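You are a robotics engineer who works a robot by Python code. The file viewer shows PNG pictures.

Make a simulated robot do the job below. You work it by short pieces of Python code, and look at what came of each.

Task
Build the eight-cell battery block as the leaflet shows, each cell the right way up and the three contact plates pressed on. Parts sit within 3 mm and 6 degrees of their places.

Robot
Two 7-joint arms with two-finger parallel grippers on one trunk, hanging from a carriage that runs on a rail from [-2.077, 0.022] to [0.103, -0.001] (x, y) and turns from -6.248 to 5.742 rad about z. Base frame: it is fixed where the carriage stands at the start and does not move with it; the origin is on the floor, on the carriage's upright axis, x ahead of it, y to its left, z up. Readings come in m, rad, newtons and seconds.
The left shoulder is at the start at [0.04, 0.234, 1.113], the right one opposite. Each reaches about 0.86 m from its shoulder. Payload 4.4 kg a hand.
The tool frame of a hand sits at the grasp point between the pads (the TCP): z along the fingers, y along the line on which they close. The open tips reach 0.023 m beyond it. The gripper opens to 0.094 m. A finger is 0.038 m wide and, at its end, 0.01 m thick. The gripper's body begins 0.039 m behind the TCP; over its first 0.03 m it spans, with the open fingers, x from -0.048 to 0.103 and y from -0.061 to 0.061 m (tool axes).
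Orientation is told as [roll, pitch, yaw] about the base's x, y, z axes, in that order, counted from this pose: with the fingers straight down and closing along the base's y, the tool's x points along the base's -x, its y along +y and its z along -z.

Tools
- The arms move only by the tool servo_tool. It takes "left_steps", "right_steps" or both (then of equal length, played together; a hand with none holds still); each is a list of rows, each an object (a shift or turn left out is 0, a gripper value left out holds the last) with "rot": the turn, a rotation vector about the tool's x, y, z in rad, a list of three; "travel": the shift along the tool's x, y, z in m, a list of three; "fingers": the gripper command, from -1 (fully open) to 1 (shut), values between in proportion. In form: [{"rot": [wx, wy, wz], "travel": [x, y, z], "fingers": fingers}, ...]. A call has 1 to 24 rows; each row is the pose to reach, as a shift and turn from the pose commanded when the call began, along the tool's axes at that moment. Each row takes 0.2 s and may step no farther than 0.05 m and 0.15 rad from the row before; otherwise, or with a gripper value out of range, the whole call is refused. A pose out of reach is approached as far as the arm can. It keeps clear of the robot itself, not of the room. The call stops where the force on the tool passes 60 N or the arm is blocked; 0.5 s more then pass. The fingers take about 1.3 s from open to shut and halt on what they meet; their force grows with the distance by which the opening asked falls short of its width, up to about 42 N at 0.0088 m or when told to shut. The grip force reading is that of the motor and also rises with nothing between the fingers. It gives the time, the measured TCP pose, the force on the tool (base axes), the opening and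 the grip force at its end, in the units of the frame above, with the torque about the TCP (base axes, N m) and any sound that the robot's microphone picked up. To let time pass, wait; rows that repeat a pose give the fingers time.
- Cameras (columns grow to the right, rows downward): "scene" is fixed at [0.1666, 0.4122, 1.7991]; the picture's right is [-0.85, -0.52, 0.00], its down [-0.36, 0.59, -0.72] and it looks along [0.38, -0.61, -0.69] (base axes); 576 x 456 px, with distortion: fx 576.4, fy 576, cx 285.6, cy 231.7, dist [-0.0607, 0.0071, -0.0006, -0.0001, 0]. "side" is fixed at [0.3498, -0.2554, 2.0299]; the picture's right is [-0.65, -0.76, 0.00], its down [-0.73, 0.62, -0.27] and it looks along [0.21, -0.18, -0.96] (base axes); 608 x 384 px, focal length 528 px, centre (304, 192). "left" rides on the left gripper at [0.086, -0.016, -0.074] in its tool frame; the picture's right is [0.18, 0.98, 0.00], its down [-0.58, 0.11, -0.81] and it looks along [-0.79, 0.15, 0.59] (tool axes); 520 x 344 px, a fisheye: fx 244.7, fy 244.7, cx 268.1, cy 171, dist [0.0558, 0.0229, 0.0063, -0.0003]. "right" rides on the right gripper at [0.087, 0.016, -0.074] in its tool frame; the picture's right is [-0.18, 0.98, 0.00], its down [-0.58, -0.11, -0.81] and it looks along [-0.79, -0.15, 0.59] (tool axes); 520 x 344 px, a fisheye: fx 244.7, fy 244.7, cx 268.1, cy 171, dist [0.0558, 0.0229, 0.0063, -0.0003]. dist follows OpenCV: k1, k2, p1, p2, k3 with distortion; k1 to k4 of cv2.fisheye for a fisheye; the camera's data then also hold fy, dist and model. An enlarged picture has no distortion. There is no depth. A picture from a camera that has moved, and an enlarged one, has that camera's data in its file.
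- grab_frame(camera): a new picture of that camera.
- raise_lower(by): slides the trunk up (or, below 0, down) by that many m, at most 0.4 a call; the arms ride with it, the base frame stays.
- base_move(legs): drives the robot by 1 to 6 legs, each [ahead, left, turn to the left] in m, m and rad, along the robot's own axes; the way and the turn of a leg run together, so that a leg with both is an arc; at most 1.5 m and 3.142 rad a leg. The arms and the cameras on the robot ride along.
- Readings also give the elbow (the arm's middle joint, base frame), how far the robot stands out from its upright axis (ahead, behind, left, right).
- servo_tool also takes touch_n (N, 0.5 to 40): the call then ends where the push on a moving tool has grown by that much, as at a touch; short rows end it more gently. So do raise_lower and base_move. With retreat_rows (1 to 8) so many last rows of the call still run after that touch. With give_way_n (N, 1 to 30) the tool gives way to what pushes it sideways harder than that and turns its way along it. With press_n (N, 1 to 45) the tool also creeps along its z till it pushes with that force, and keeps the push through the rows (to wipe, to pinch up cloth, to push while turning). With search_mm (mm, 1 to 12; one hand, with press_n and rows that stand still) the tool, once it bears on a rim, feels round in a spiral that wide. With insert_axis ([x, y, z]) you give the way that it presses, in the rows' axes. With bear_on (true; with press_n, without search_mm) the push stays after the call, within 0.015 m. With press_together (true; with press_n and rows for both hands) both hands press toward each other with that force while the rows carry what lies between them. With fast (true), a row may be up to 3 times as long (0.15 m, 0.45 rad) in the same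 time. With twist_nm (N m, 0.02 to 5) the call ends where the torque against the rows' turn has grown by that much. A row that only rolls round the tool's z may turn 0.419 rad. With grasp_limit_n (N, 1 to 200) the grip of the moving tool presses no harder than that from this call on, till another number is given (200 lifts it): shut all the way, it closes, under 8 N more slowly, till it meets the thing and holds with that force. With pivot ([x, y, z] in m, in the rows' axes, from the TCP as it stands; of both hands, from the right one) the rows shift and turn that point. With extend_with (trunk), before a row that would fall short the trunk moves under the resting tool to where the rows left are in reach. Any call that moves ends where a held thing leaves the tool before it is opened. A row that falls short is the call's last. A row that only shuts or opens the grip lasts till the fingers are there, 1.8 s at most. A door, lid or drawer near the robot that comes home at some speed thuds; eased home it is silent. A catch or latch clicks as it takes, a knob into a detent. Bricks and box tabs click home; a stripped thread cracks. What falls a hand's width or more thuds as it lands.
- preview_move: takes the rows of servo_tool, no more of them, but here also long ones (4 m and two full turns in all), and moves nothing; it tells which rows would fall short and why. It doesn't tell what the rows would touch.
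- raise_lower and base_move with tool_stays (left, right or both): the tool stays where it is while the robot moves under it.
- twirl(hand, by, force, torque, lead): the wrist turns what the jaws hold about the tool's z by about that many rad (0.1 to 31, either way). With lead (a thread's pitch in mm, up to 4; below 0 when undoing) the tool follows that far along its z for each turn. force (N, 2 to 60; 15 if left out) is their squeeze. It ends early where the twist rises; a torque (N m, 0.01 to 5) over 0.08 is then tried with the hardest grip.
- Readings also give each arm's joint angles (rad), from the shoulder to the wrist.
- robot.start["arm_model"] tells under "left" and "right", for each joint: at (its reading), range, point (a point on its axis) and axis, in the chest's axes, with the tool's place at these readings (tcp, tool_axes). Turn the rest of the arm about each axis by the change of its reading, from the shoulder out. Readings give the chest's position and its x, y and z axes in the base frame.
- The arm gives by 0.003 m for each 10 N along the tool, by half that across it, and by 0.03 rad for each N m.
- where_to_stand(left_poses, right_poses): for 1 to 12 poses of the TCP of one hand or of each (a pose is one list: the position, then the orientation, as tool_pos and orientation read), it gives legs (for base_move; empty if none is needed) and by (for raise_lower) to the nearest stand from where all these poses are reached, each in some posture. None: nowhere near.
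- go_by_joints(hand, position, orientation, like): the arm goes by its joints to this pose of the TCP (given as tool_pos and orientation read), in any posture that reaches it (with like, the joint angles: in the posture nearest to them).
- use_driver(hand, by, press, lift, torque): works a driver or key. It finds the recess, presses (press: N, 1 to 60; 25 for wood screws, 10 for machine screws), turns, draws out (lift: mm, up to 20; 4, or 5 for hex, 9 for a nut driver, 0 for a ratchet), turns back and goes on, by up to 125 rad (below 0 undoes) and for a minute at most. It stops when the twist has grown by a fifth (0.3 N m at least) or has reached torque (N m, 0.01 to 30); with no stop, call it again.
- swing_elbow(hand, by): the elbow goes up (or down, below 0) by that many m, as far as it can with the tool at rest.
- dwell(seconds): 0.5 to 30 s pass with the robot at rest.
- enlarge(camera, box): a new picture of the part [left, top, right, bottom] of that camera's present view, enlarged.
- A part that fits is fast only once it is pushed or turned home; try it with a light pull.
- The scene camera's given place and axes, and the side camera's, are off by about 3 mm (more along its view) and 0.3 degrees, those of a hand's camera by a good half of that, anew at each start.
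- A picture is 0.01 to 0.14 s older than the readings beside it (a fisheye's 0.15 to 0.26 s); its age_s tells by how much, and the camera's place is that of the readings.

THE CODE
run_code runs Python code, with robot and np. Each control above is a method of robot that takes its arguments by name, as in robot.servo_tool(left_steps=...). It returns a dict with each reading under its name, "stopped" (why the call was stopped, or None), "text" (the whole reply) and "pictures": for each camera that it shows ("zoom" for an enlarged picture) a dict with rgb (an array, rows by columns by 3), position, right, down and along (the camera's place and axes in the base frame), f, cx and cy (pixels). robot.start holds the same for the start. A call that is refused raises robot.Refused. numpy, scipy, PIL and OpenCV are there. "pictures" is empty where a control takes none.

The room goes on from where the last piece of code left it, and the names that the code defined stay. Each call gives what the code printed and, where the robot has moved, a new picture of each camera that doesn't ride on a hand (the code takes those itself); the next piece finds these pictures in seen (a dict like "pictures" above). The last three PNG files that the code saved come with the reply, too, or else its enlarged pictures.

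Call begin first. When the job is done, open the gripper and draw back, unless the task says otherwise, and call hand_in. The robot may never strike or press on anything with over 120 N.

Request:
begin()

```text
The code runs in /workdir/runs/start0.
t: 0.0
left_tool_pos: [0.6262, 0.3841, 1.077]
left_orientation: [-0.001, 0.0, -0.001]
left_ft_force: [0.5, -0.5, 0.3]
left_torque: [0.01, 0.0, -0.04]
left_gripper_width: 0.0937
left_gripper_force: 0.1
left_joint angles: [1.976, 0.764, -1.937, 1.18, 1.866, -1.609, 0.368]
left_elbow: [0.3117, 0.4705, 1.2159]
right_tool_pos: [0.317, -0.3702, 1.1192]
right_orientation: [-0.003, 0.0, 0.002]
right_ft_force: [-0.3, -0.2, -0.5]
right_torque: [-0.02, -0.01, -0.04]
right_gripper_width: 0.0939
right_gripper_force: 0.0
right_joint angles: [1.588, 1.382, -0.99, 2.283, 1.991, -2.011, 0.995]
right_elbow: [0.1358, -0.5987, 1.1351]
trunk travel left (down, up): [-0.25, 0.52]
robot x, y, heading: [0.0028, -0.0005, -0.001]
stands out: [0.675, 0.094, 0.548, 0.672]
chest position: [0.0007, -0.0002, 1.1138]
chest axes: [[1.0, 0.0, 0.0], [0.0, 1.0, 0.0], [0.0, 0.0, 1.0]]
at 0 s; pictures: scene, side
```

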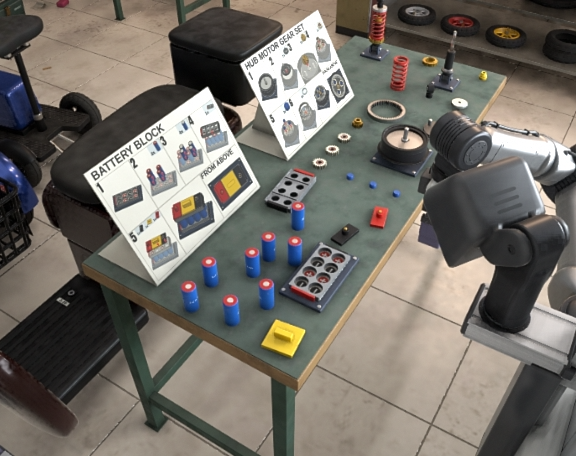

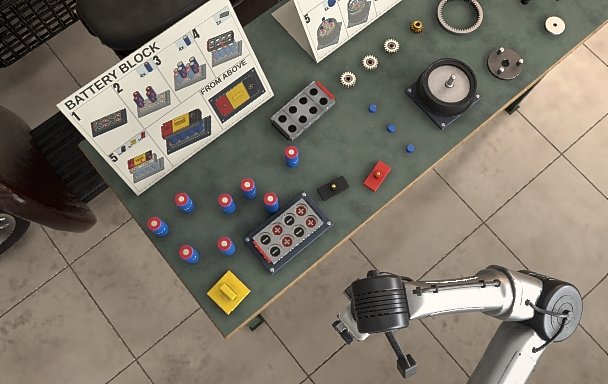

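```python
from PIL import Image
print(robot.start.keys())
print(robot.start['text'] if 'text' in robot.start else '')
def save(p,name):
    Image.fromarray(p['rgb']).save(name)
r=robot.enlarge(camera='side',box=[50,0,280,200]); save(r['pictures']['zoom'],'z1.png')
print({k:v for k,v in r['pictures']['zoom'].items() if k!='rgb'}, r['pictures']['zoom']['rgb'].shape)
r=robot.enlarge(camera='scene',box=[75,80,270,290]); save(r['pictures']['zoom'],'z2.png')
r=robot.enlarge(camera='side',box=[130,70,420,330]); save(r['pictures']['zoom'],'z3.png')
print(robot.start['arm_model'])
```

```text
dict_keys(['stopped', 'text', 't', 'left_tool_pos', 'left_orientation', 'left_ft_force', 'left_torque', 'left_gripper_width', 'left_gripper_force', 'left_joint angles', 'left_elbow', 'right_tool_pos', 'right_orientation', 'right_ft_force', 'right_torque', 'right_gripper_width', 'right_gripper_force', 'right_joint angles', 'right_elbow', 'trunk travel left (down, up)', 'robot x, y, heading', 'stands out', 'chest position', 'chest axes', 'pictures', 'arm_model'])
t: 0.0
left_tool_pos: [0.6262, 0.3841, 1.077]
left_orientation: [-0.001, 0.0, -0.001]
left_ft_force: [0.5, -0.5, 0.3]
left_torque: [0.01, 0.0, -0.04]
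left_gripper_width: 0.0937
left_gripper_force: 0.1
left_joint angles: [1.976, 0.764, -1.937, 1.18, 1.866, -1.609, 0.368]
left_elbow: [0.3117, 0.4705, 1.2159]
right_tool_pos: [0.317, -0.3702, 1.1192]
right_orientation: [-0.003, 0.0, 0.002]
right_ft_force: [-0.3, -0.2, -0.5]
right_torque: [-0.02, -0.01, -0.04]
right_gripper_width: 0.0939
right_gripper_force: 0.0
right_joint angles: [1.588, 1.382, -0.99, 2.283, 1.991, -2.011, 0.995]
right_elbow: [0.1358, -0.5987, 1.1351]
trunk travel left (down, up): [-0.25, 0.52]
robot x, y, heading: [0.0028, -0.0005, -0.001]
stands out: [0.675, 0.094, 0.548, 0.672]
chest position: [0.0007, -0.0002, 1.1138]
chest axes: [[1.0, 0.0, 0.0], [0.0, 1.0, 0.0], [0.0, 0.0, 1.0]]
{'position': array([ 0.3498, -0.2554,  2.0299]), 'right': array([-0.648 , -0.7617,  0.    ]), 'down': array([-0.733 ,  0.6236, -0.2716]), 'along': array([ 0.2069, -0.176 , -0.9624]), 'f': 1012.8, 'cx': 570.9, 'cy': 368.6, 'age_s': 0.126} (384, 608, 3)
{'left': {'at': [1.97519, 0.76498, -1.93697, 1.18002, 1.86628, -1.60989, 0.36757], 'range': [[-1.15192, 2.96706], [-0.40143, 2.56563], [-2.56563, 2.56563], [0.03491, 2.51327], [-2.86234, 2.86234], [-2.00713, 2.00713], [-3.00197, 3.00197]], 'point': [[0.04, 0.1614, 0.0], [0.04, 0.2344, 0.0], [0.1145, 0.3122, 0.0319], [0.3114, 0.4726, 0.104], [0.4189, 0.4633, 0.1171], [0.6253, 0.3838, 0.1257], [0.6253, 0.3838, 0.0707]], 'axis': [[0.0, -1.0, 0.0], [-0.3934, 0.0, 0.9194], [-0.6633, -0.6925, -0.2838], [0.1394, 0.2582, -0.956], [-0.9325, 0.3591, -0.039], [-0.3594, -0.9332, 0.0], [0.0001, 0.0, 1.0]], 'slides': [False, False, False, False, False, False, False], 'tcp': [0.6253, 0.3838, -0.0363], 'tool_axes': [[-1.0, 0.0001, 0.0001], [0.0001, 1.0, 0.0], [-0.0001, 0.0, -1.0]]}, 'right': {'at': [1.58877, 1.38143, -0.98978, 2.28272, 1.99194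, -2.0101, 0.99571], 'range': [[-1.15192, 2.96706], [-0.40143, 2.56563], [-2.56563, 2.56563], [0.03491, 2.51327], [-2.86234, 2.86234], [-2.00713, 2.00713], [-3.00197, 3.00197]], 'point': [[0.04, -0.1614, 0.0], [0.04, -0.2343, 0.0], [0.0611, -0.3447, 0.0004], [0.1358, -0.5972, 0.0189], [0.208, -0.538, 0.0747], [0.3167, -0.3697, 0.1687], [0.3167, -0.3697, 0.1137]], 'axis': [[0.0, -1.0, 0.0], [0.018, 0.0, -0.9998], [0.1882, -0.9821, 0.0034], [-0.5541, -0.1033, 0.826], [0.491, 0.7607, 0.4245], [0.84, -0.5426, 0.0007], [0.0002, -0.001, -1.0]], 'slides': [False, False, False, False, False, False, False], 'tcp': [0.3167, -0.3698, 0.0067], 'tool_axes': [[-1.0, -0.0016, -0.0002], [-0.0016, 1.0, -0.001], [0.0002, -0.001, -1.0]]}}
at 0 s; pictures: z1.png, z2.png, z3.png
```

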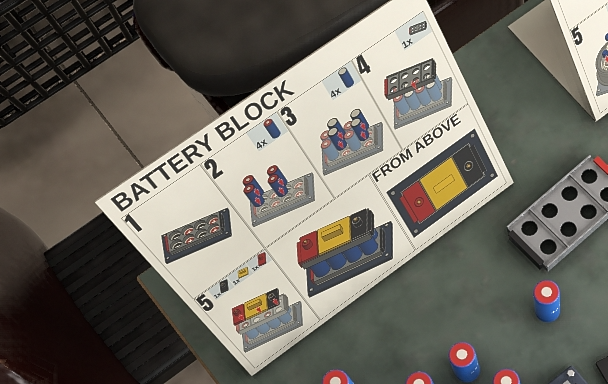

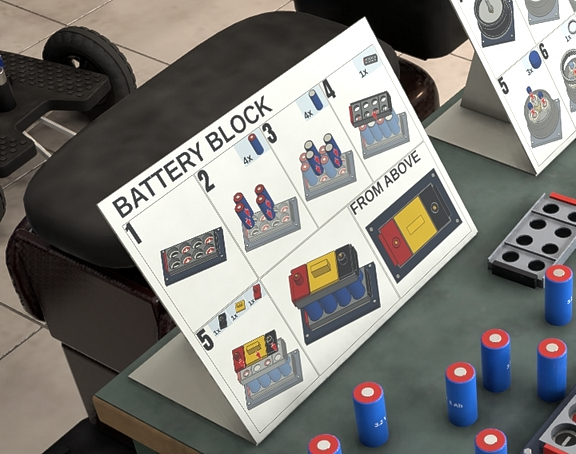

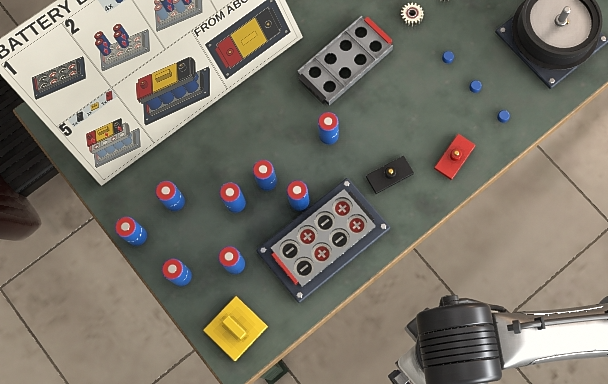

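```python
import cv2
def zoom(cam,box,name,scale=2):
    r=robot.enlarge(camera=cam,box=box); p=r['pictures']['zoom']
    im=Image.fromarray(p['rgb']); 
    if scale!=1: im=im.resize((im.width*scale,im.height*scale),Image.LANCZOS)
    im.save(name); return p
zoom('scene',[100,150,190,220],'z1.png')
zoom('scene',[160,95,250,185],'z2.png')
zoom('scene',[120,190,220,275],'z3.png')
```

```text
at 0 s; pictures: z1.png, z2.png, z3.png
```

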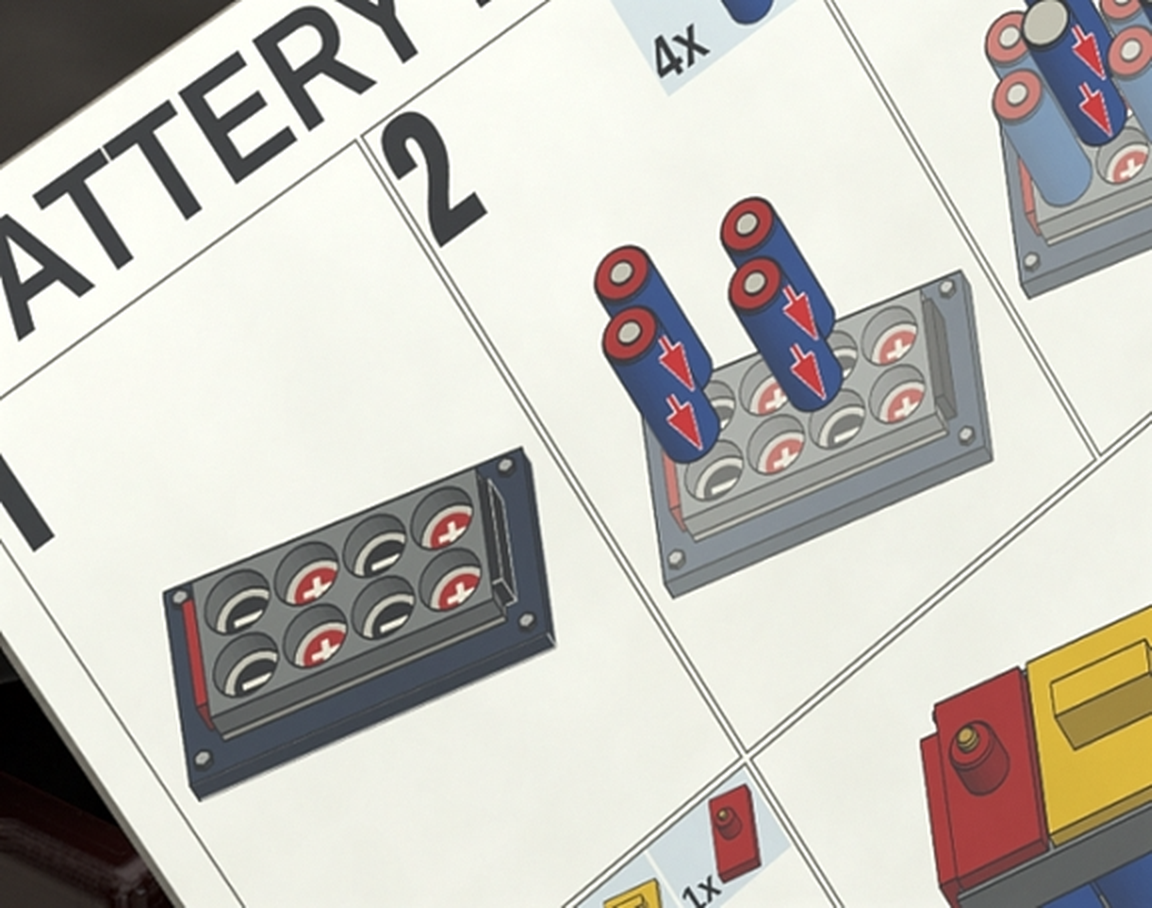

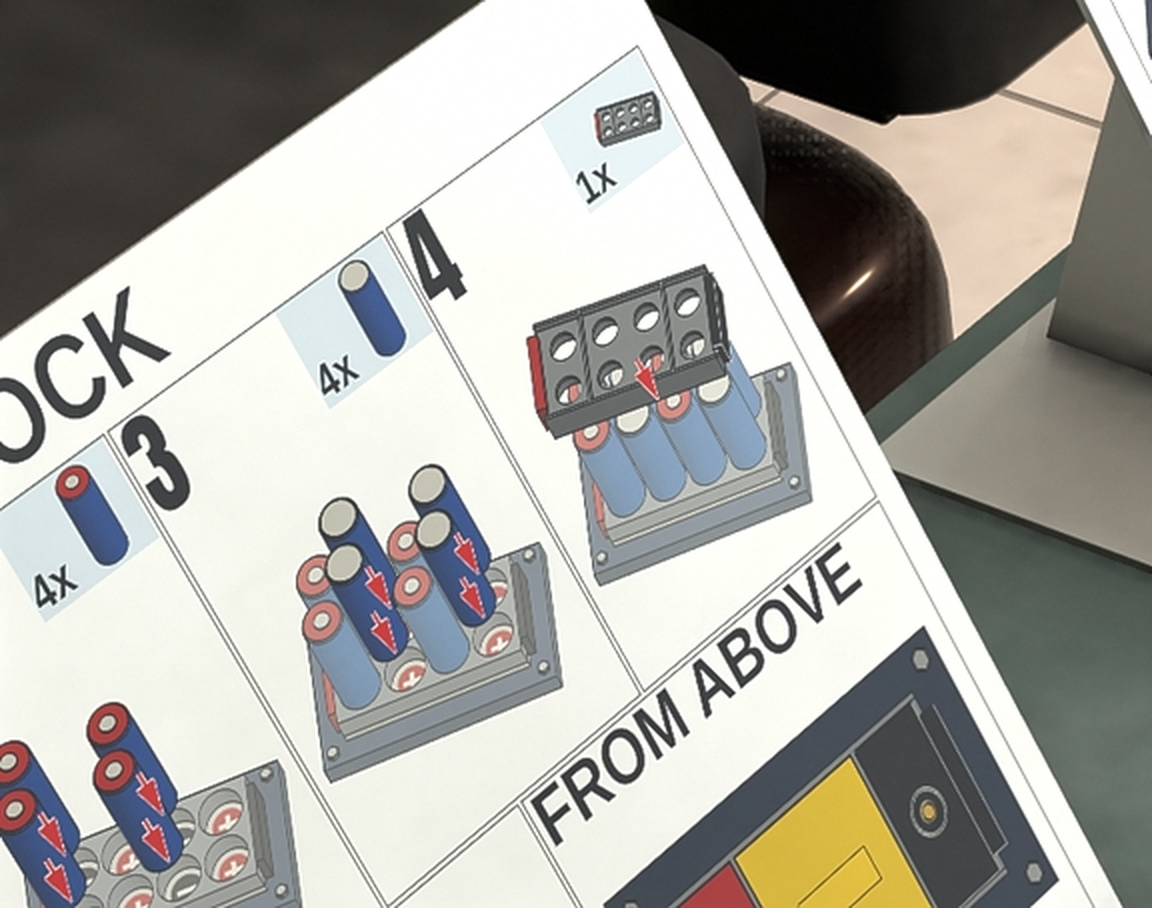

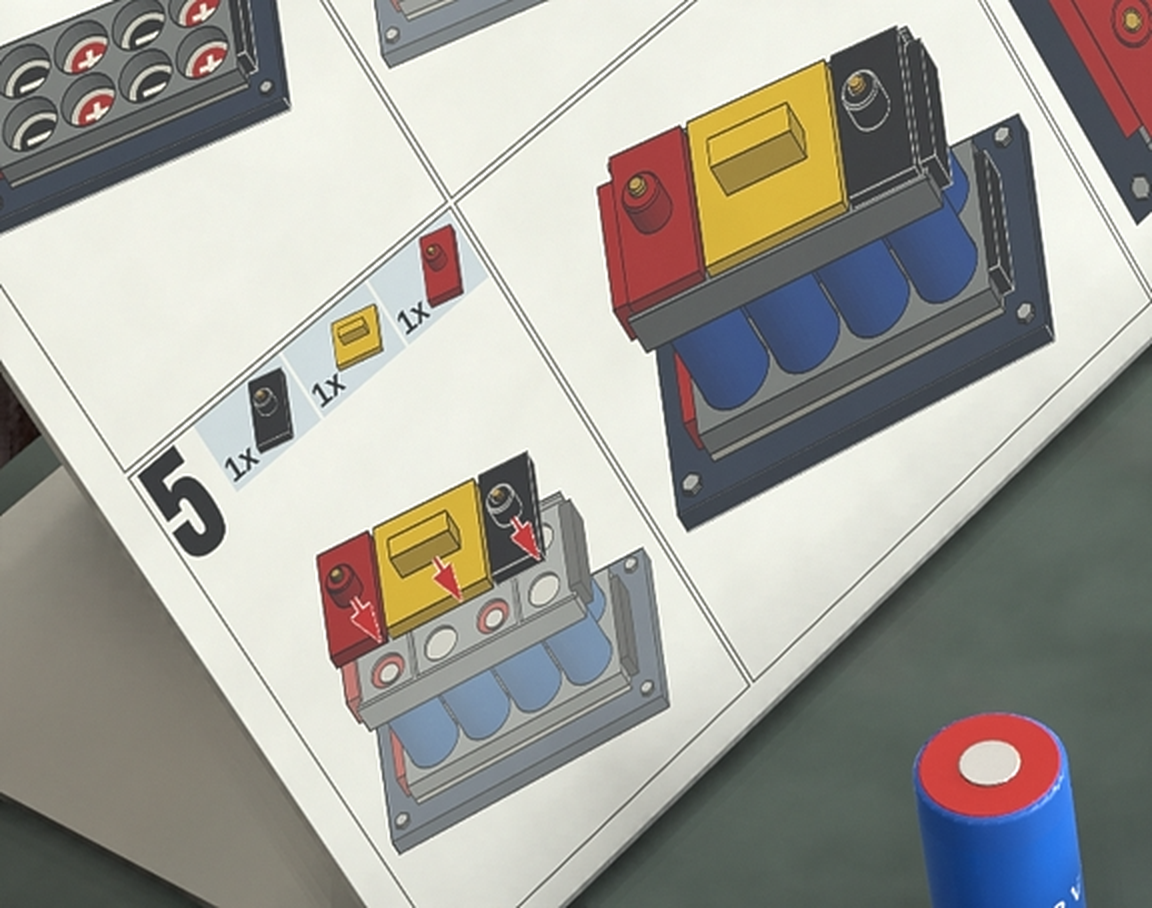

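```python
zoom('side',[125,50,225,120],'z1.png')
zoom('side',[190,15,280,130],'z2.png')
zoom('side',[235,185,345,280],'z3.png')
```

```text
at 0 s; pictures: z1.png, z2.png, z3.png
```

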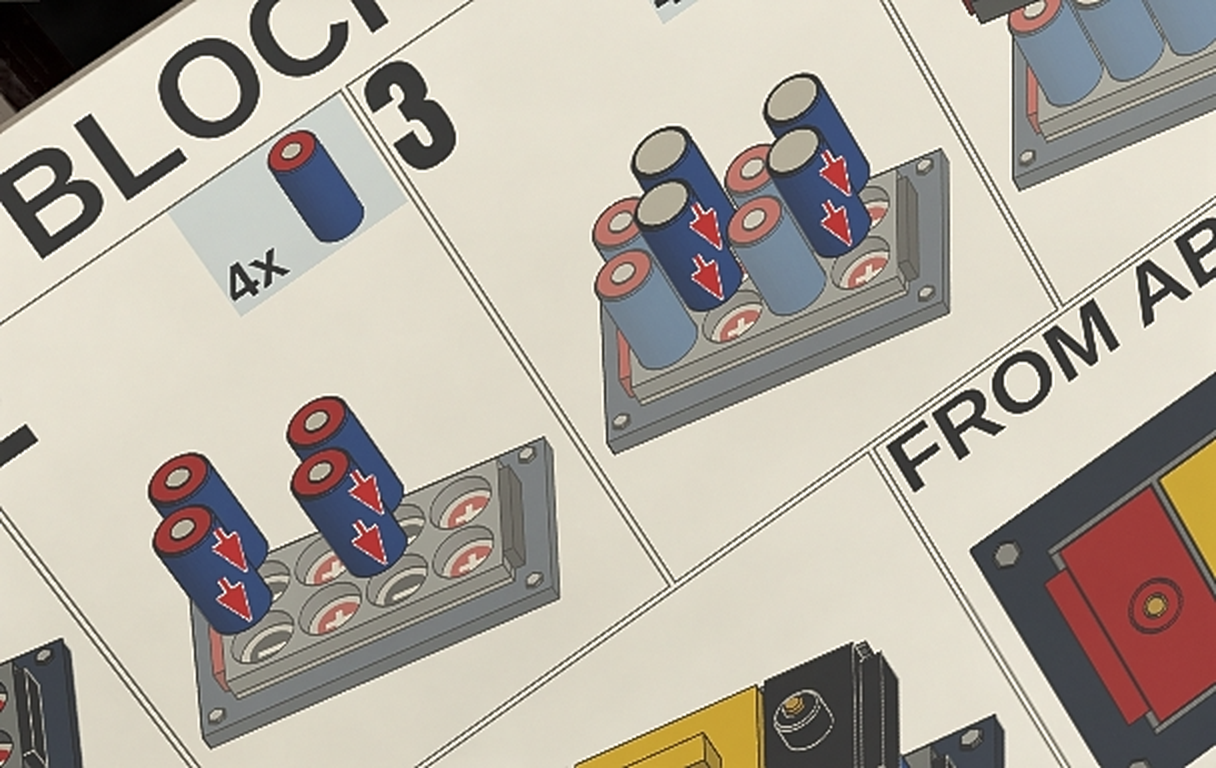

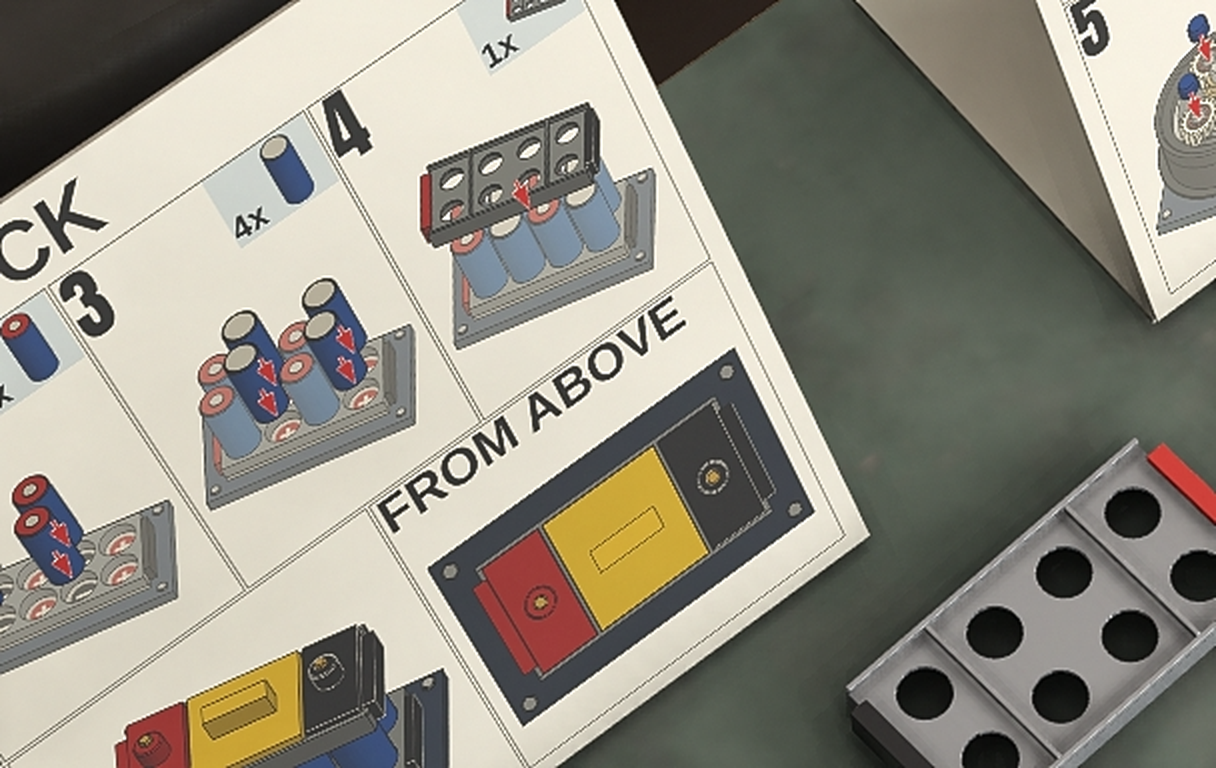

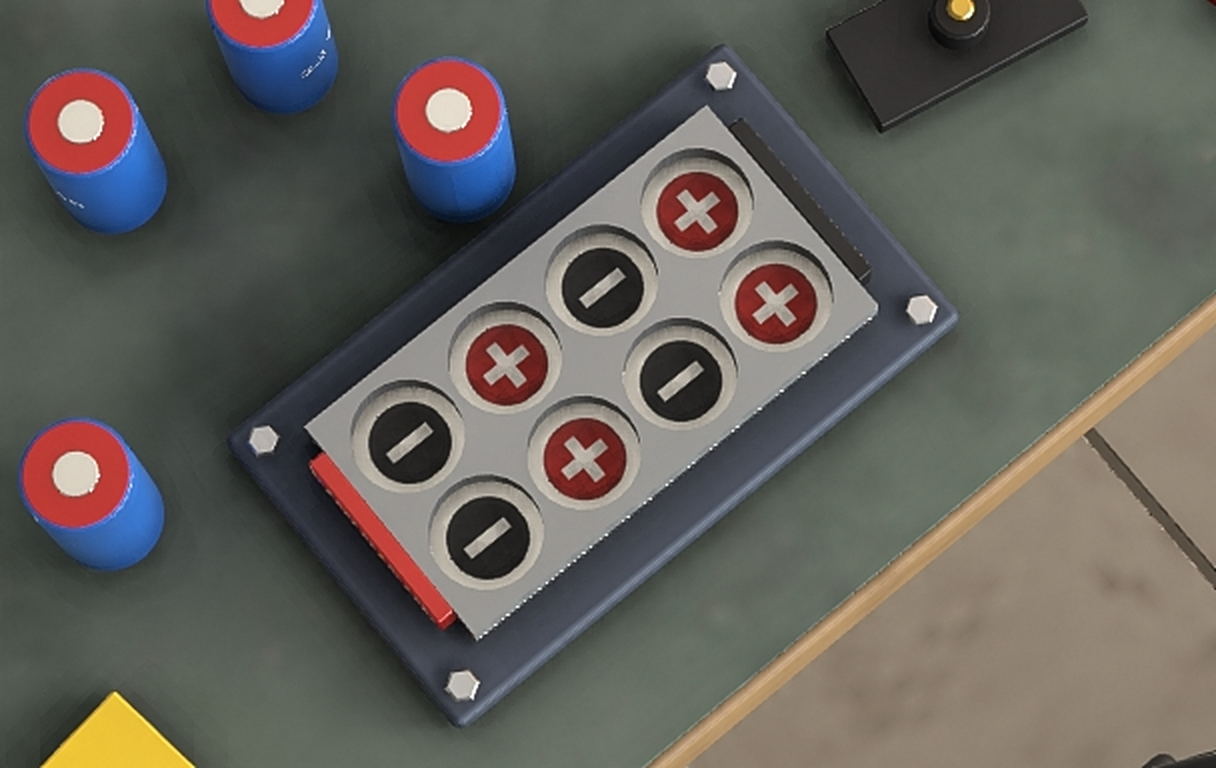

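```python
from scipy.spatial.transform import Rotation as Rot
np.set_printoptions(precision=4,suppress=True,linewidth=150)
for c in ['scene','side']:
    print({k:v for k,v in robot.start['pictures'][c].items() if k!='rgb'})
def ray(p,uv):
    u,v=uv
    fx=p['f']; fy=p.get('fy',fx)
    if 'dist' in p and p['dist'] is not None:
        K=np.array([[fx,0,p['cx']],[0,fy,p['cy']],[0,0,1.]])
        pt=np.array([[[u,v]]],float)
        if 'fish' in str(p.get('model','')):
            x,y=cv2.fisheye.undistortPoints(pt,K,np.array(p['dist'],float))[0,0]
        else:
            x,y=cv2.undistortPoints(pt,K,np.array(p['dist'],float))[0,0]
    else:
        x=(u-p['cx'])/fx; y=(v-p['cy'])/fy
    d=x*np.array(p['right'])+y*np.array(p['down'])+np.array(p['along'])
    return np.array(p['position'],float),d/np.linalg.norm(d)
def proj(p,X):
    X=np.atleast_2d(np.array(X,float))-np.array(p['position'])
    c=np.stack([X@np.array(p['right']),X@np.array(p['down']),X@np.array(p['along'])],1)
    fx=p['f']; fy=p.get('fy',fx)
    K=np.array([[fx,0,p['cx']],[0,fy,p['cy']],[0,0,1.]])
    if 'dist' in p and p['dist'] is not None:
        if 'fish' in str(p.get('model','')):
            return cv2.fisheye.projectPoints(c[None],np.zeros(3),np.zeros(3),K,np.array(p['dist'],float))[0][0]
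        return cv2.projectPoints(c,np.zeros(3),np.zeros(3),K,np.array(p['dist'],float))[0][:,0]
    return np.stack([fx*c[:,0]/c[:,2]+p['cx'],fy*c[:,1]/c[:,2]+p['cy']],1)
def tri(rays):
    A=np.zeros((3,3));b=np.zeros(3)
    for o,d in rays:
        M=np.eye(3)-np.outer(d,d);A+=M;b+=M@o
    X=np.linalg.solve(A,b)
    return X,[np.linalg.norm(np.cross(X-o,d)) for o,d in rays]
def onz(p,uv,z):
    o,d=ray(p,uv); return o+d*(z-o[2])/d[2]
ps=zoom('scene',[170,160,400,370],'z1.png')
pd=zoom('side',[130,70,420,330],'z2.png')
```

```text
{'position': array([0.1666, 0.4122, 1.7991]), 'right': array([-0.8528, -0.5223,  0.    ]), 'down': array([-0.3621,  0.5912, -0.7207]), 'along': array([ 0.3764, -0.6146, -0.6933]), 'f': 576.4, 'cx': 285.6, 'cy': 231.7, 'fy': 576.0, 'dist': array([-0.0607,  0.0071, -0.0006, -0.0001,  0.    ]), 'model': 'radial', 'age_s': 0.108}
{'position': array([ 0.3498, -0.2554,  2.0299]), 'right': array([-0.648 , -0.7617,  0.    ]), 'down': array([-0.733 ,  0.6236, -0.2716]), 'along': array([ 0.2069, -0.176 , -0.9624]), 'f': 527.5, 'cx': 304.0, 'cy': 192.0, 'age_s': 0.126}
at 0 s; pictures: z1.png, z2.png
```

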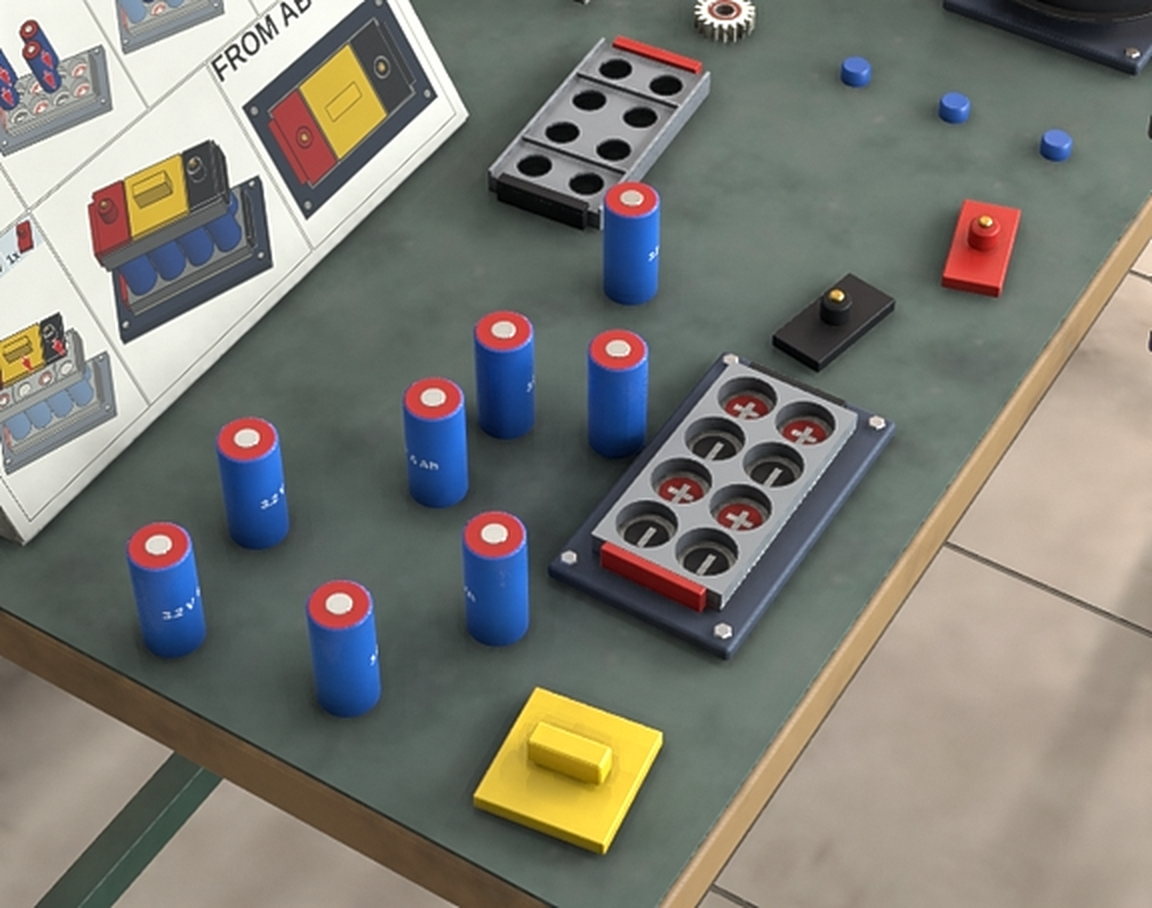

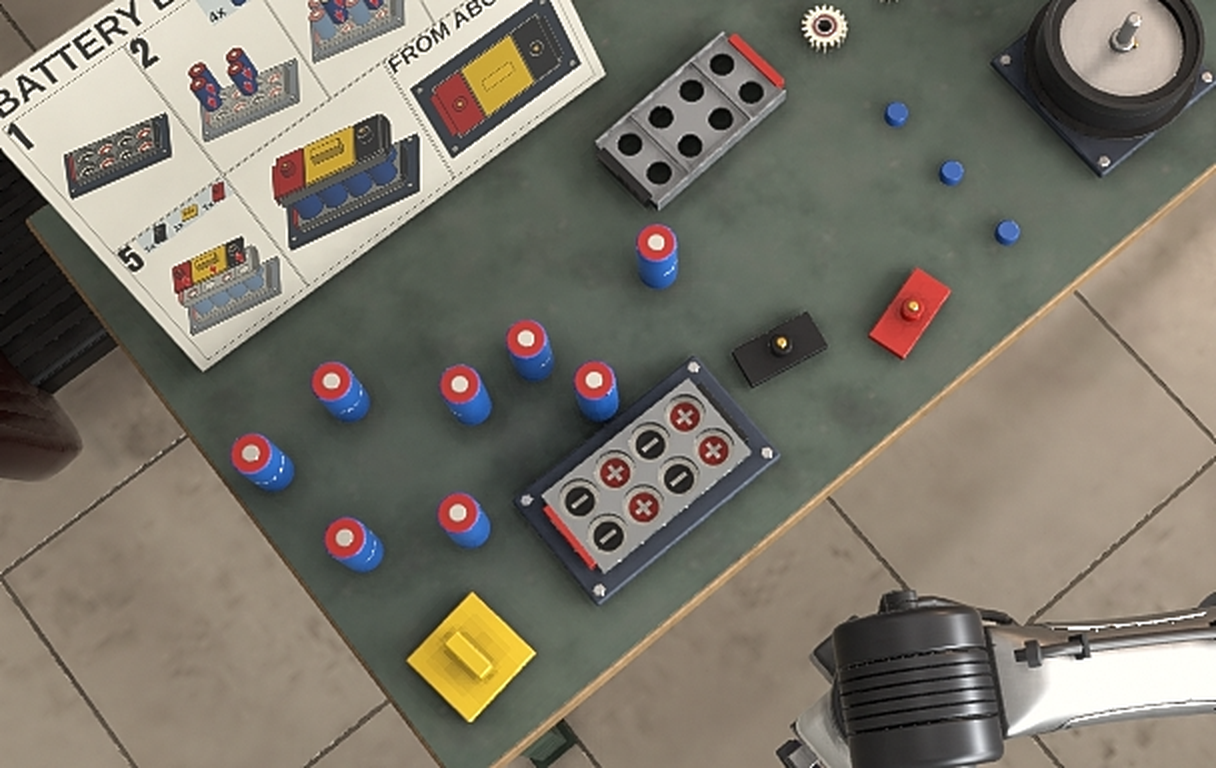

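```python
def h(u,v): return ((u+0.5)/2-0.5,(v+0.5)/2-0.5)
pairs={'c1':((159,544),(251,453)),'c2':((246,438),(331,381)),'c3':((339,603),(344,537)),'c4':((433,398),(460,384)),'c5':((494,534),(457,512)),'c6':((503,330),(526,339)),'c7':((617,349),(594,380)),'c8':((631,198),(656,243)),
'b1':((569,557),(527,499)),'b2':((724,630),(599,590)),'b3':((877,422),(767,453)),'b4':((730,359),(694,367)),
'blk':((837,296),(781,343)),'red':((985,222),(913,306)),'y1':((538,688),(472,592)),'y2':((662,733),(536,653)),'y3':((605,843),(470,719)),'y4':((474,797),(407,659)),
'fh1':((534,165),(629,144)),'fh2':((586,183),(658,173)),'fh7':((616,68),(722,64)),'fh8':((665,85),(751,92)),'leaf1':((468,116),(605,75)),'leaf0':((24,543),(204,371))}
P={}
for k,(a,b) in pairs.items():
    X,e=tri([ray(ps,h(*a)),ray(pd,h(*b))]);P[k]=X;print(k,X,np.round(e,4))
```

```text
c1 [ 0.7628 -0.1635  0.8672] [0.0004 0.0004]
c2 [ 0.7694 -0.2439  0.8666] [0. 0.]
c3 [ 0.6648 -0.1788  0.8681] [0.0005 0.0005]
c4 [ 0.7033 -0.3183  0.8662] [0.0002 0.0002]
c5 [ 0.625  -0.2551  0.8676] [0.0004 0.0004]
c6 [ 0.6987 -0.3797  0.867 ] [0.0006 0.0006]
c7 [ 0.6388 -0.399   0.8674] [0.0007 0.0007]
c8 [ 0.6941 -0.5076  0.8676] [0.001 0.001]
b1 [ 0.6112 -0.3037  0.8097] [0.0001 0.0001]
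b2 [ 0.5179 -0.3014  0.8126] [0.0003 0.0003]
b3 [ 0.5162 -0.4728  0.8121] [0.0006 0.0006]
b4 [ 0.6089 -0.4747  0.8107] [0.0009 0.0009]
blk [ 0.5756 -0.5388  0.8244] [0.0007 0.0007]
red [ 0.5301 -0.6411  0.8241] [0.001 0.001]
y1 [ 0.5816 -0.2251  0.8067] [0.0007 0.0007]
y2 [ 0.5135 -0.2333  0.8076] [0.0006 0.0006]
y3 [ 0.506  -0.164   0.8075] [0.0009 0.0009]
y4 [ 0.5737 -0.1547  0.8054] [0.0008 0.0008]
fh1 [ 0.7938 -0.5601  0.8095] [0.0005 0.0005]
fh2 [ 0.7574 -0.5616  0.8103] [0.0005 0.0005]
fh7 [ 0.7997 -0.6686  0.8093] [0.0009 0.0009]
fh8 [ 0.7641 -0.6704  0.809 ] [0.0012 0.0012]
leaf1 [ 0.8606 -0.5879  0.8001] [0.0007 0.0007]
leaf0 [ 0.868  -0.1691  0.7985] [0.0003 0.0003]
at 0 s; pictures: none, as the robot has not moved
```

```python
R0=np.diag([-1.,1,-1])
def o2R(o): return Rot.from_euler('xyz',o).as_matrix()@R0
def R2o(R): return Rot.from_matrix(R@R0.T).as_euler('xyz')
def Rdown(yaw,pitch=0,roll=0): return o2R([roll,pitch,yaw])
S={'last':robot.start}
def upd(r):
    if 'left_tool_pos' in r and 'right_tool_pos' in r: S['last']=r
    else:
        d=dict(S['last']); d.update(r); S['last']=d
    return r
def pose(hand):
    r=S['last']; return np.array(r[hand+'_tool_pos'],float),o2R(r[hand+'_orientation'])
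def st(hand,r=None):
    r=r or S['last']
    print(hand,'t',r.get('t'),'pos',np.array(r[hand+'_tool_pos']),'ori',np.array(r[hand+'_orientation']),'F',r[hand+'_ft_force'],'T',r[hand+'_torque'],'w',r[hand+'_gripper_width'],'gf',r[hand+'_gripper_force'],'stop',r.get('stopped'))
a=robot.grab_frame(camera='left'); b=robot.grab_frame(camera='right')
print(a.keys()); print(a['text'])
print({k:v for k,v in b['pictures']['right'].items() if k!='rgb'})
Image.fromarray(a['pictures']['left']['rgb']).resize((1040,688),Image.LANCZOS).save('l.png')
Image.fromarray(b['pictures']['right']['rgb']).resize((1040,688),Image.LANCZOS).save('r.png')
print(robot.where_to_stand(right_poses=[[0.779,-0.615,0.825,0,0,0]])['text'])
print(robot.where_to_stand(right_poses=[[0.694,-0.5076,0.86,0,0,0],[0.563,-0.388,0.95,0,0,0],[0.703,-0.318,0.86,0,0,0]])['text'])
print(robot.where_to_stand(left_poses=[[0.769,-0.244,0.86,0,0,-0.6],[0.625,-0.255,0.86,0,0,-0.6]],right_poses=[[0.58,-0.44,0.95,0,0,0],[0.58,-0.37,0.86,0,0,0]])['text'])
```

```text
dict_keys(['stopped', 'text', 'taken', 'pictures'])
taken
{'position': array([ 0.2303, -0.3527,  1.1947]), 'right': array([ 0.1828,  0.9831, -0.0004]), 'down': array([ 0.581 , -0.1077,  0.8067]), 'along': array([ 0.793 , -0.1477, -0.5909]), 'f': 244.7, 'cx': 268.1, 'cy': 171.0, 'fy': 244.7, 'dist': array([ 0.0558,  0.0229,  0.0063, -0.0003]), 'model': 'fisheye', 'age_s': 0.215}
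legs: None
by: None
legs: [[0.1002, -0.0011, 0.0], [0.0, 0.0, 0.262]]
by: 0.0
legs: None
by: None
at 0 s; pictures: scene, side, l.png, r.png
```

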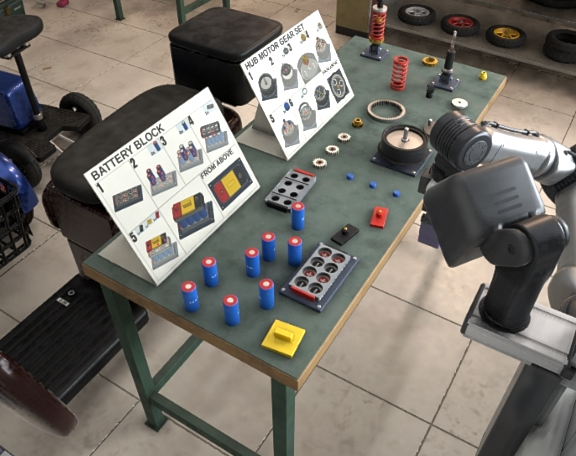

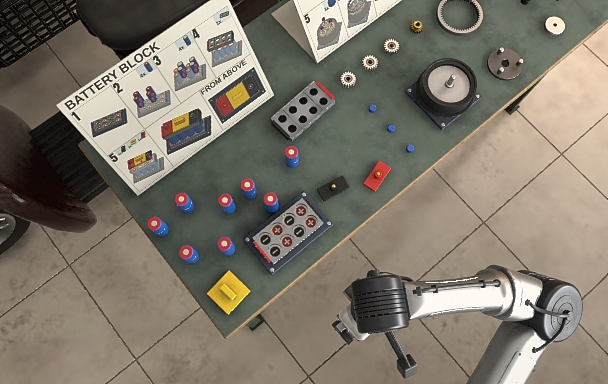

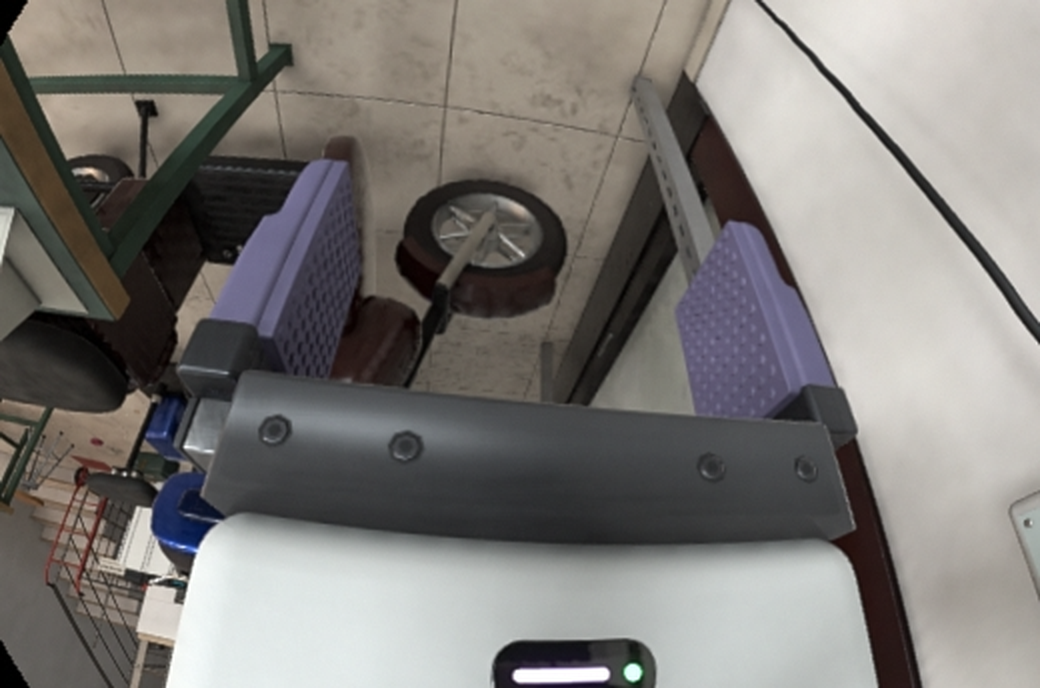

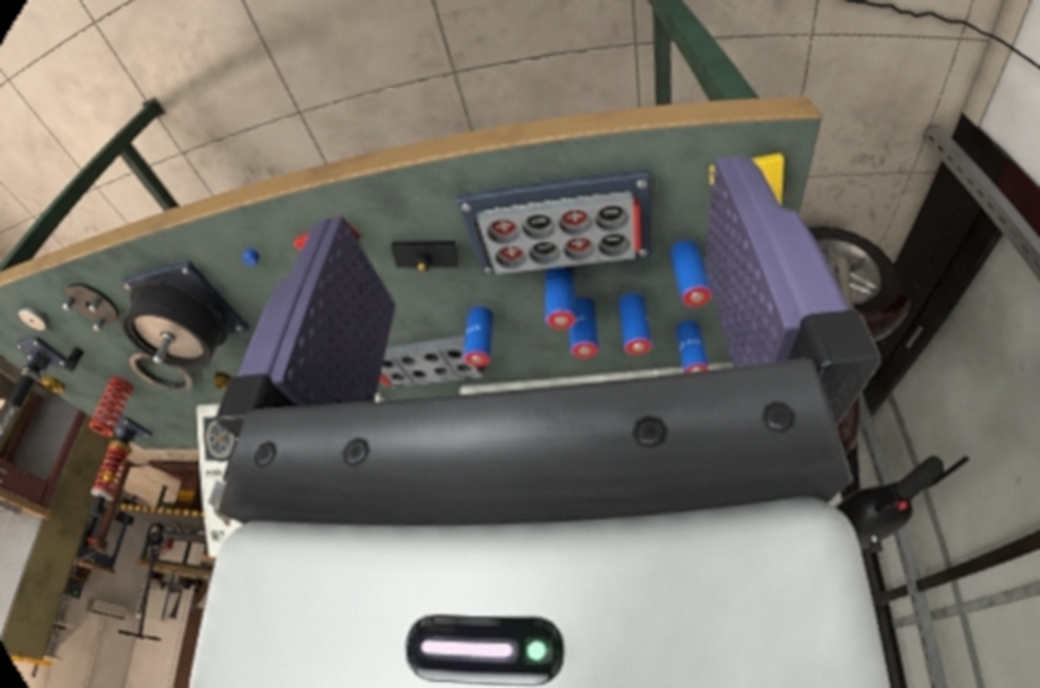

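```python
AM=robot.start['arm_model']
def fk(hand,q,full=False):
    m=AM[hand]; T=np.eye(4); pts=[];axs=[]
    for i in range(7):
        a=np.array(m['axis'][i]);a/=np.linalg.norm(a);p=np.array(m['point'][i])
        pts.append(T[:3,:3]@p+T[:3,3]);axs.append(T[:3,:3]@a)
        Ri=Rot.from_rotvec(a*(q[i]-m['at'][i])).as_matrix()
        Ti=np.eye(4);Ti[:3,:3]=Ri;Ti[:3,3]=p-Ri@p
        T=T@Ti
    p=T[:3,:3]@np.array(m['tcp'])+T[:3,3]
    R=T[:3,:3]@Rot.from_matrix(np.array(m['tool_axes']).T).as_matrix()
    return (p,R,np.array(pts),np.array(axs)) if full else (p,R)
def ik(hand,p,R,q0,it=80):
    rg=np.array(AM[hand]['range']);q=np.array(q0,float)
    for _ in range(it):
        pp,RR,pts,axs=fk(hand,q,True)
        e=np.r_[p-pp,0.3*Rot.from_matrix(R@RR.T).as_rotvec()]
        if np.linalg.norm(e)<2e-4: break
        J=np.vstack([np.cross(axs,pp-pts).T,0.3*axs.T])
        for k in range(2):
            dq=J.T@np.linalg.solve(J@J.T+2e-4*np.eye(6),e)
            bad=((q<=rg[:,0]+0.02)&(dq<0))|((q>=rg[:,1]-0.02)&(dq>0))
            if not bad.any(): break
            J[:,bad]=0
        n=np.abs(dq).max()
        if n>0.3: dq*=0.3/n
        q=np.clip(q+dq,rg[:,0]+0.02,rg[:,1]-0.02)
    return q,np.linalg.norm(e)
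def tochest(p,R,cx,cy,cz,hd):
    Z=Rot.from_euler('z',hd).as_matrix(); return Z.T@(np.array(p)-[cx,cy,cz]),Z.T@R
for hand in ['left','right']:
    q=np.array(AM[hand]['at'])
    for e in [0.035,0.3,0.6,1.0]:
        q[3]=e; p,R,pts,axs=fk(hand,q,True); print(hand,e,np.linalg.norm(pts[5]-pts[1]))
zoom('right',[100,60,460,230],'z1.png')
zoom('left',[80,50,460,230],'z2.png')
zoom('scene',[400,130,560,280],'z3.png')
```

```text
left 0.035 0.7009059020125911
left 0.3 0.7014480868137355
left 0.6 0.6873027840546552
left 1.0 0.644666064785031
right 0.035 0.700975336736242
right 0.3 0.7015225036145358
right 0.6 0.6873811825685208
right 1.0 0.6447468775179107
at 0 s; pictures: z1.png, z2.png, z3.png
```

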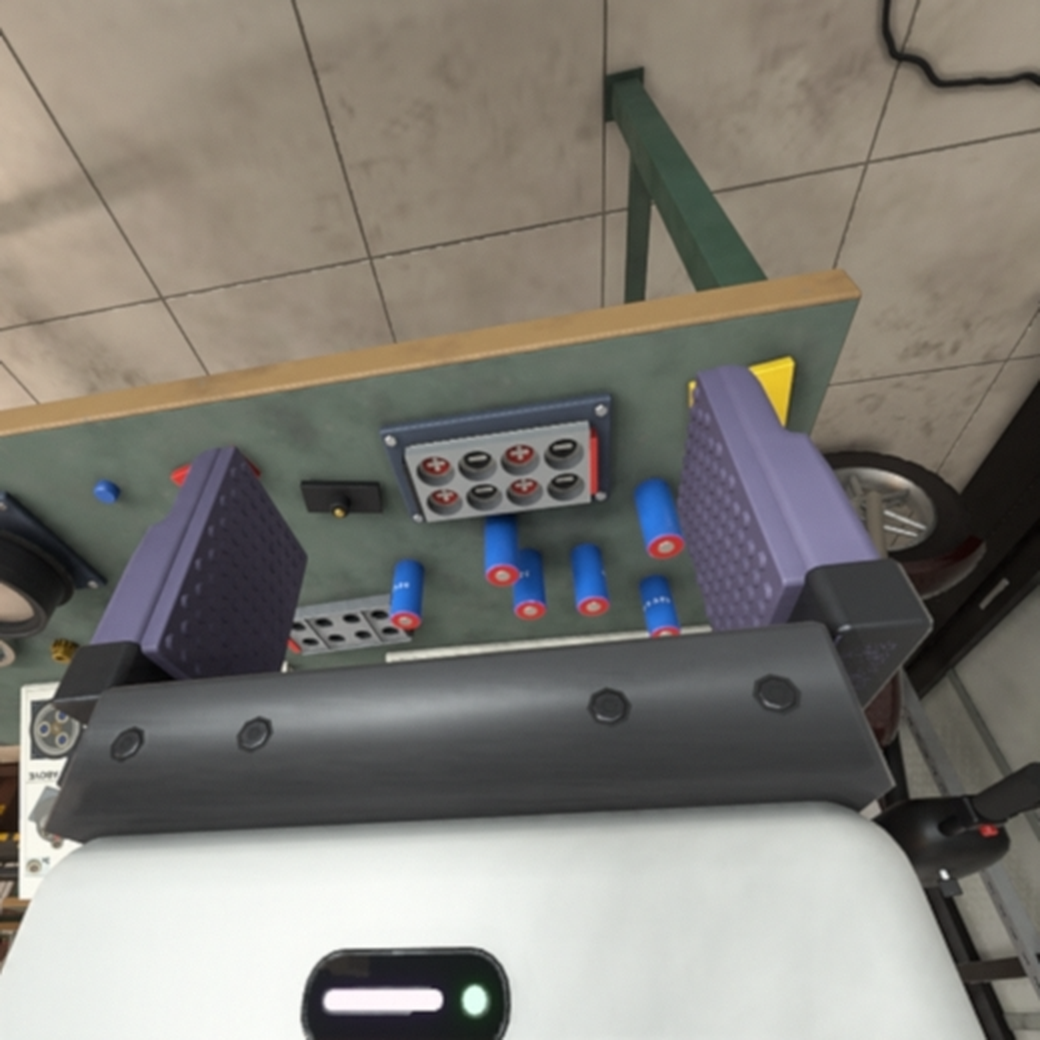

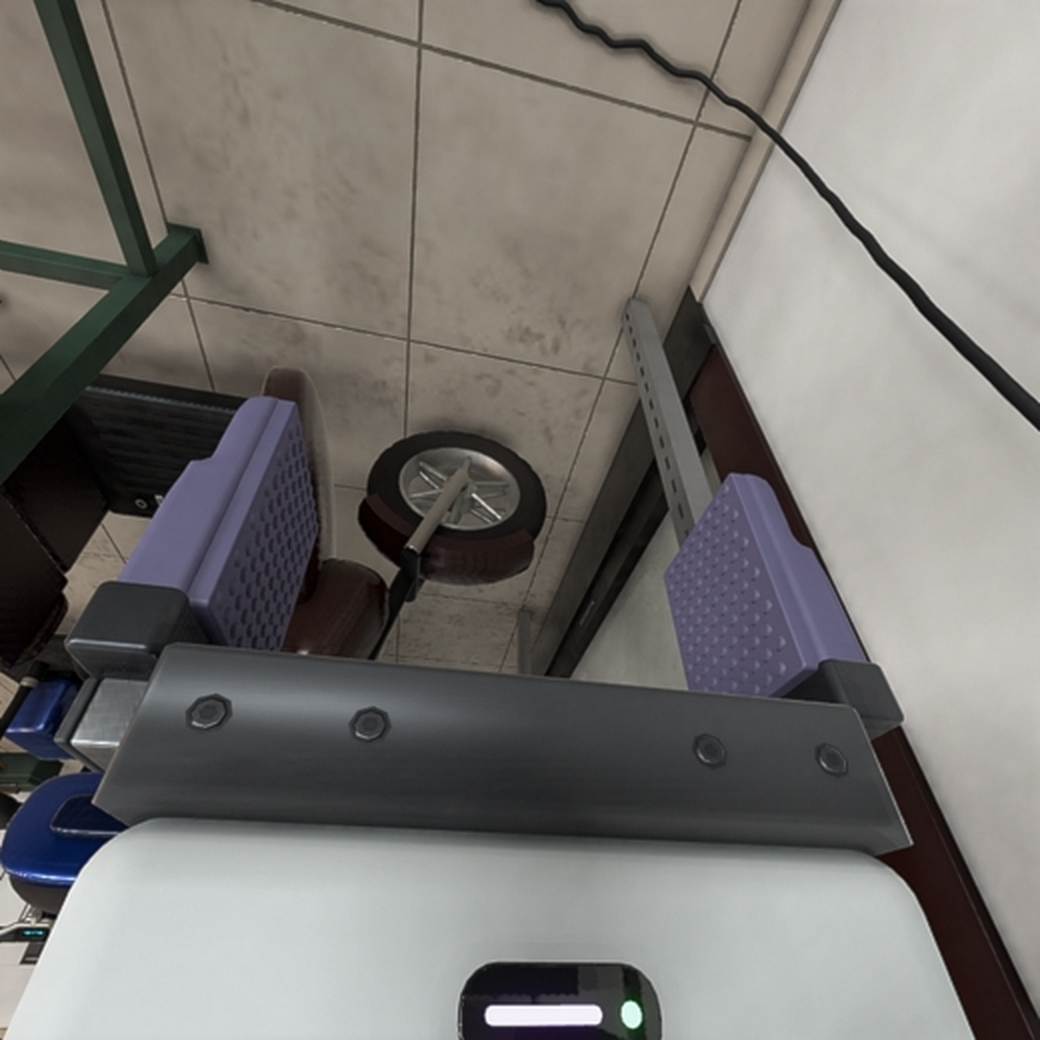

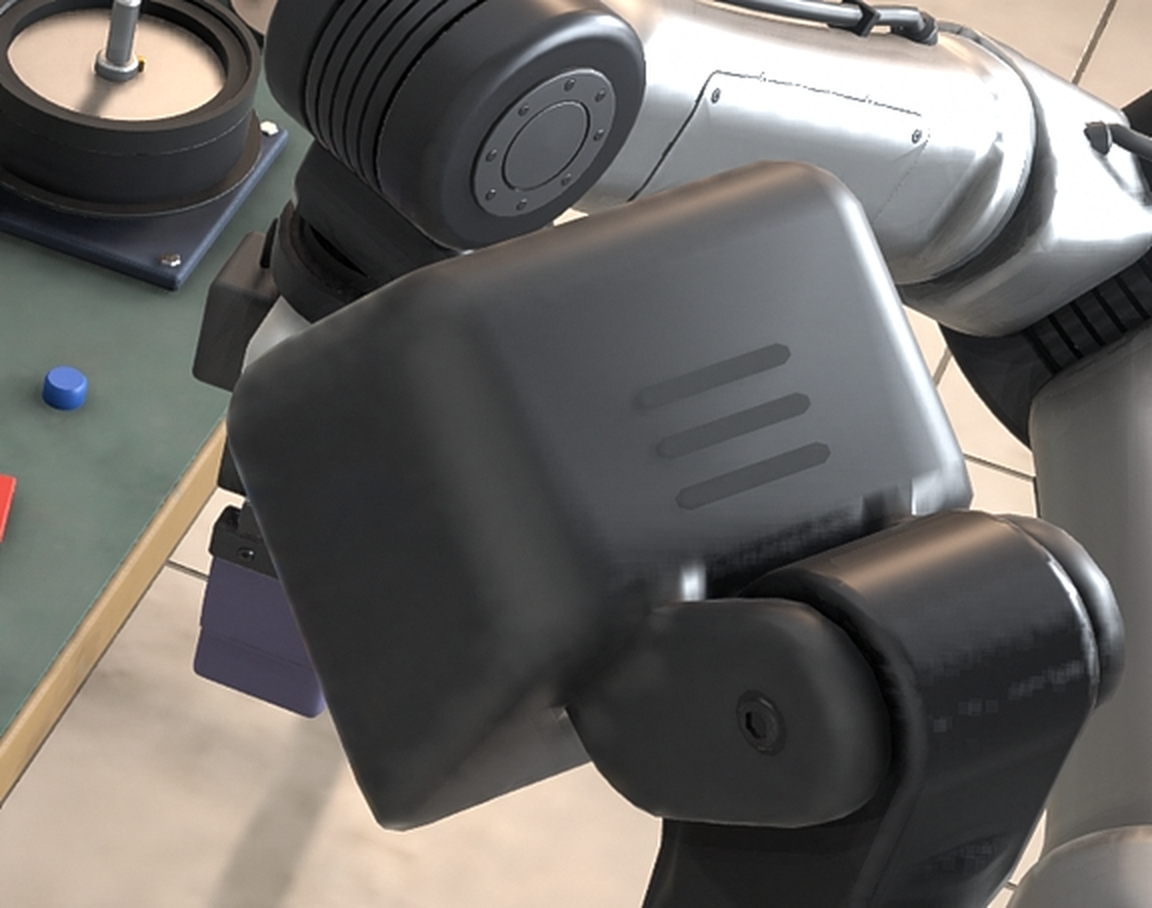

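```python
import time
pl=a['pictures']['left']
for uv in [(725,10),(690,80),(560,400),(590,330)]:
    print(onz(pl,h(*uv),0))
p1=zoom('scene',[275,235,365,320],'z1.png')
p2=zoom('side',[240,188,340,278],'z2.png')
p3=zoom('right',[220,75,335,150],'z3.png')
```

```text
[ 0.7569  0.84   -0.    ]
[0.9459 0.8245 0.    ]
[2.5163 0.8489 0.    ]
[1.9639 0.8421 0.    ]
at 0 s; pictures: z1.png, z2.png, z3.png
```

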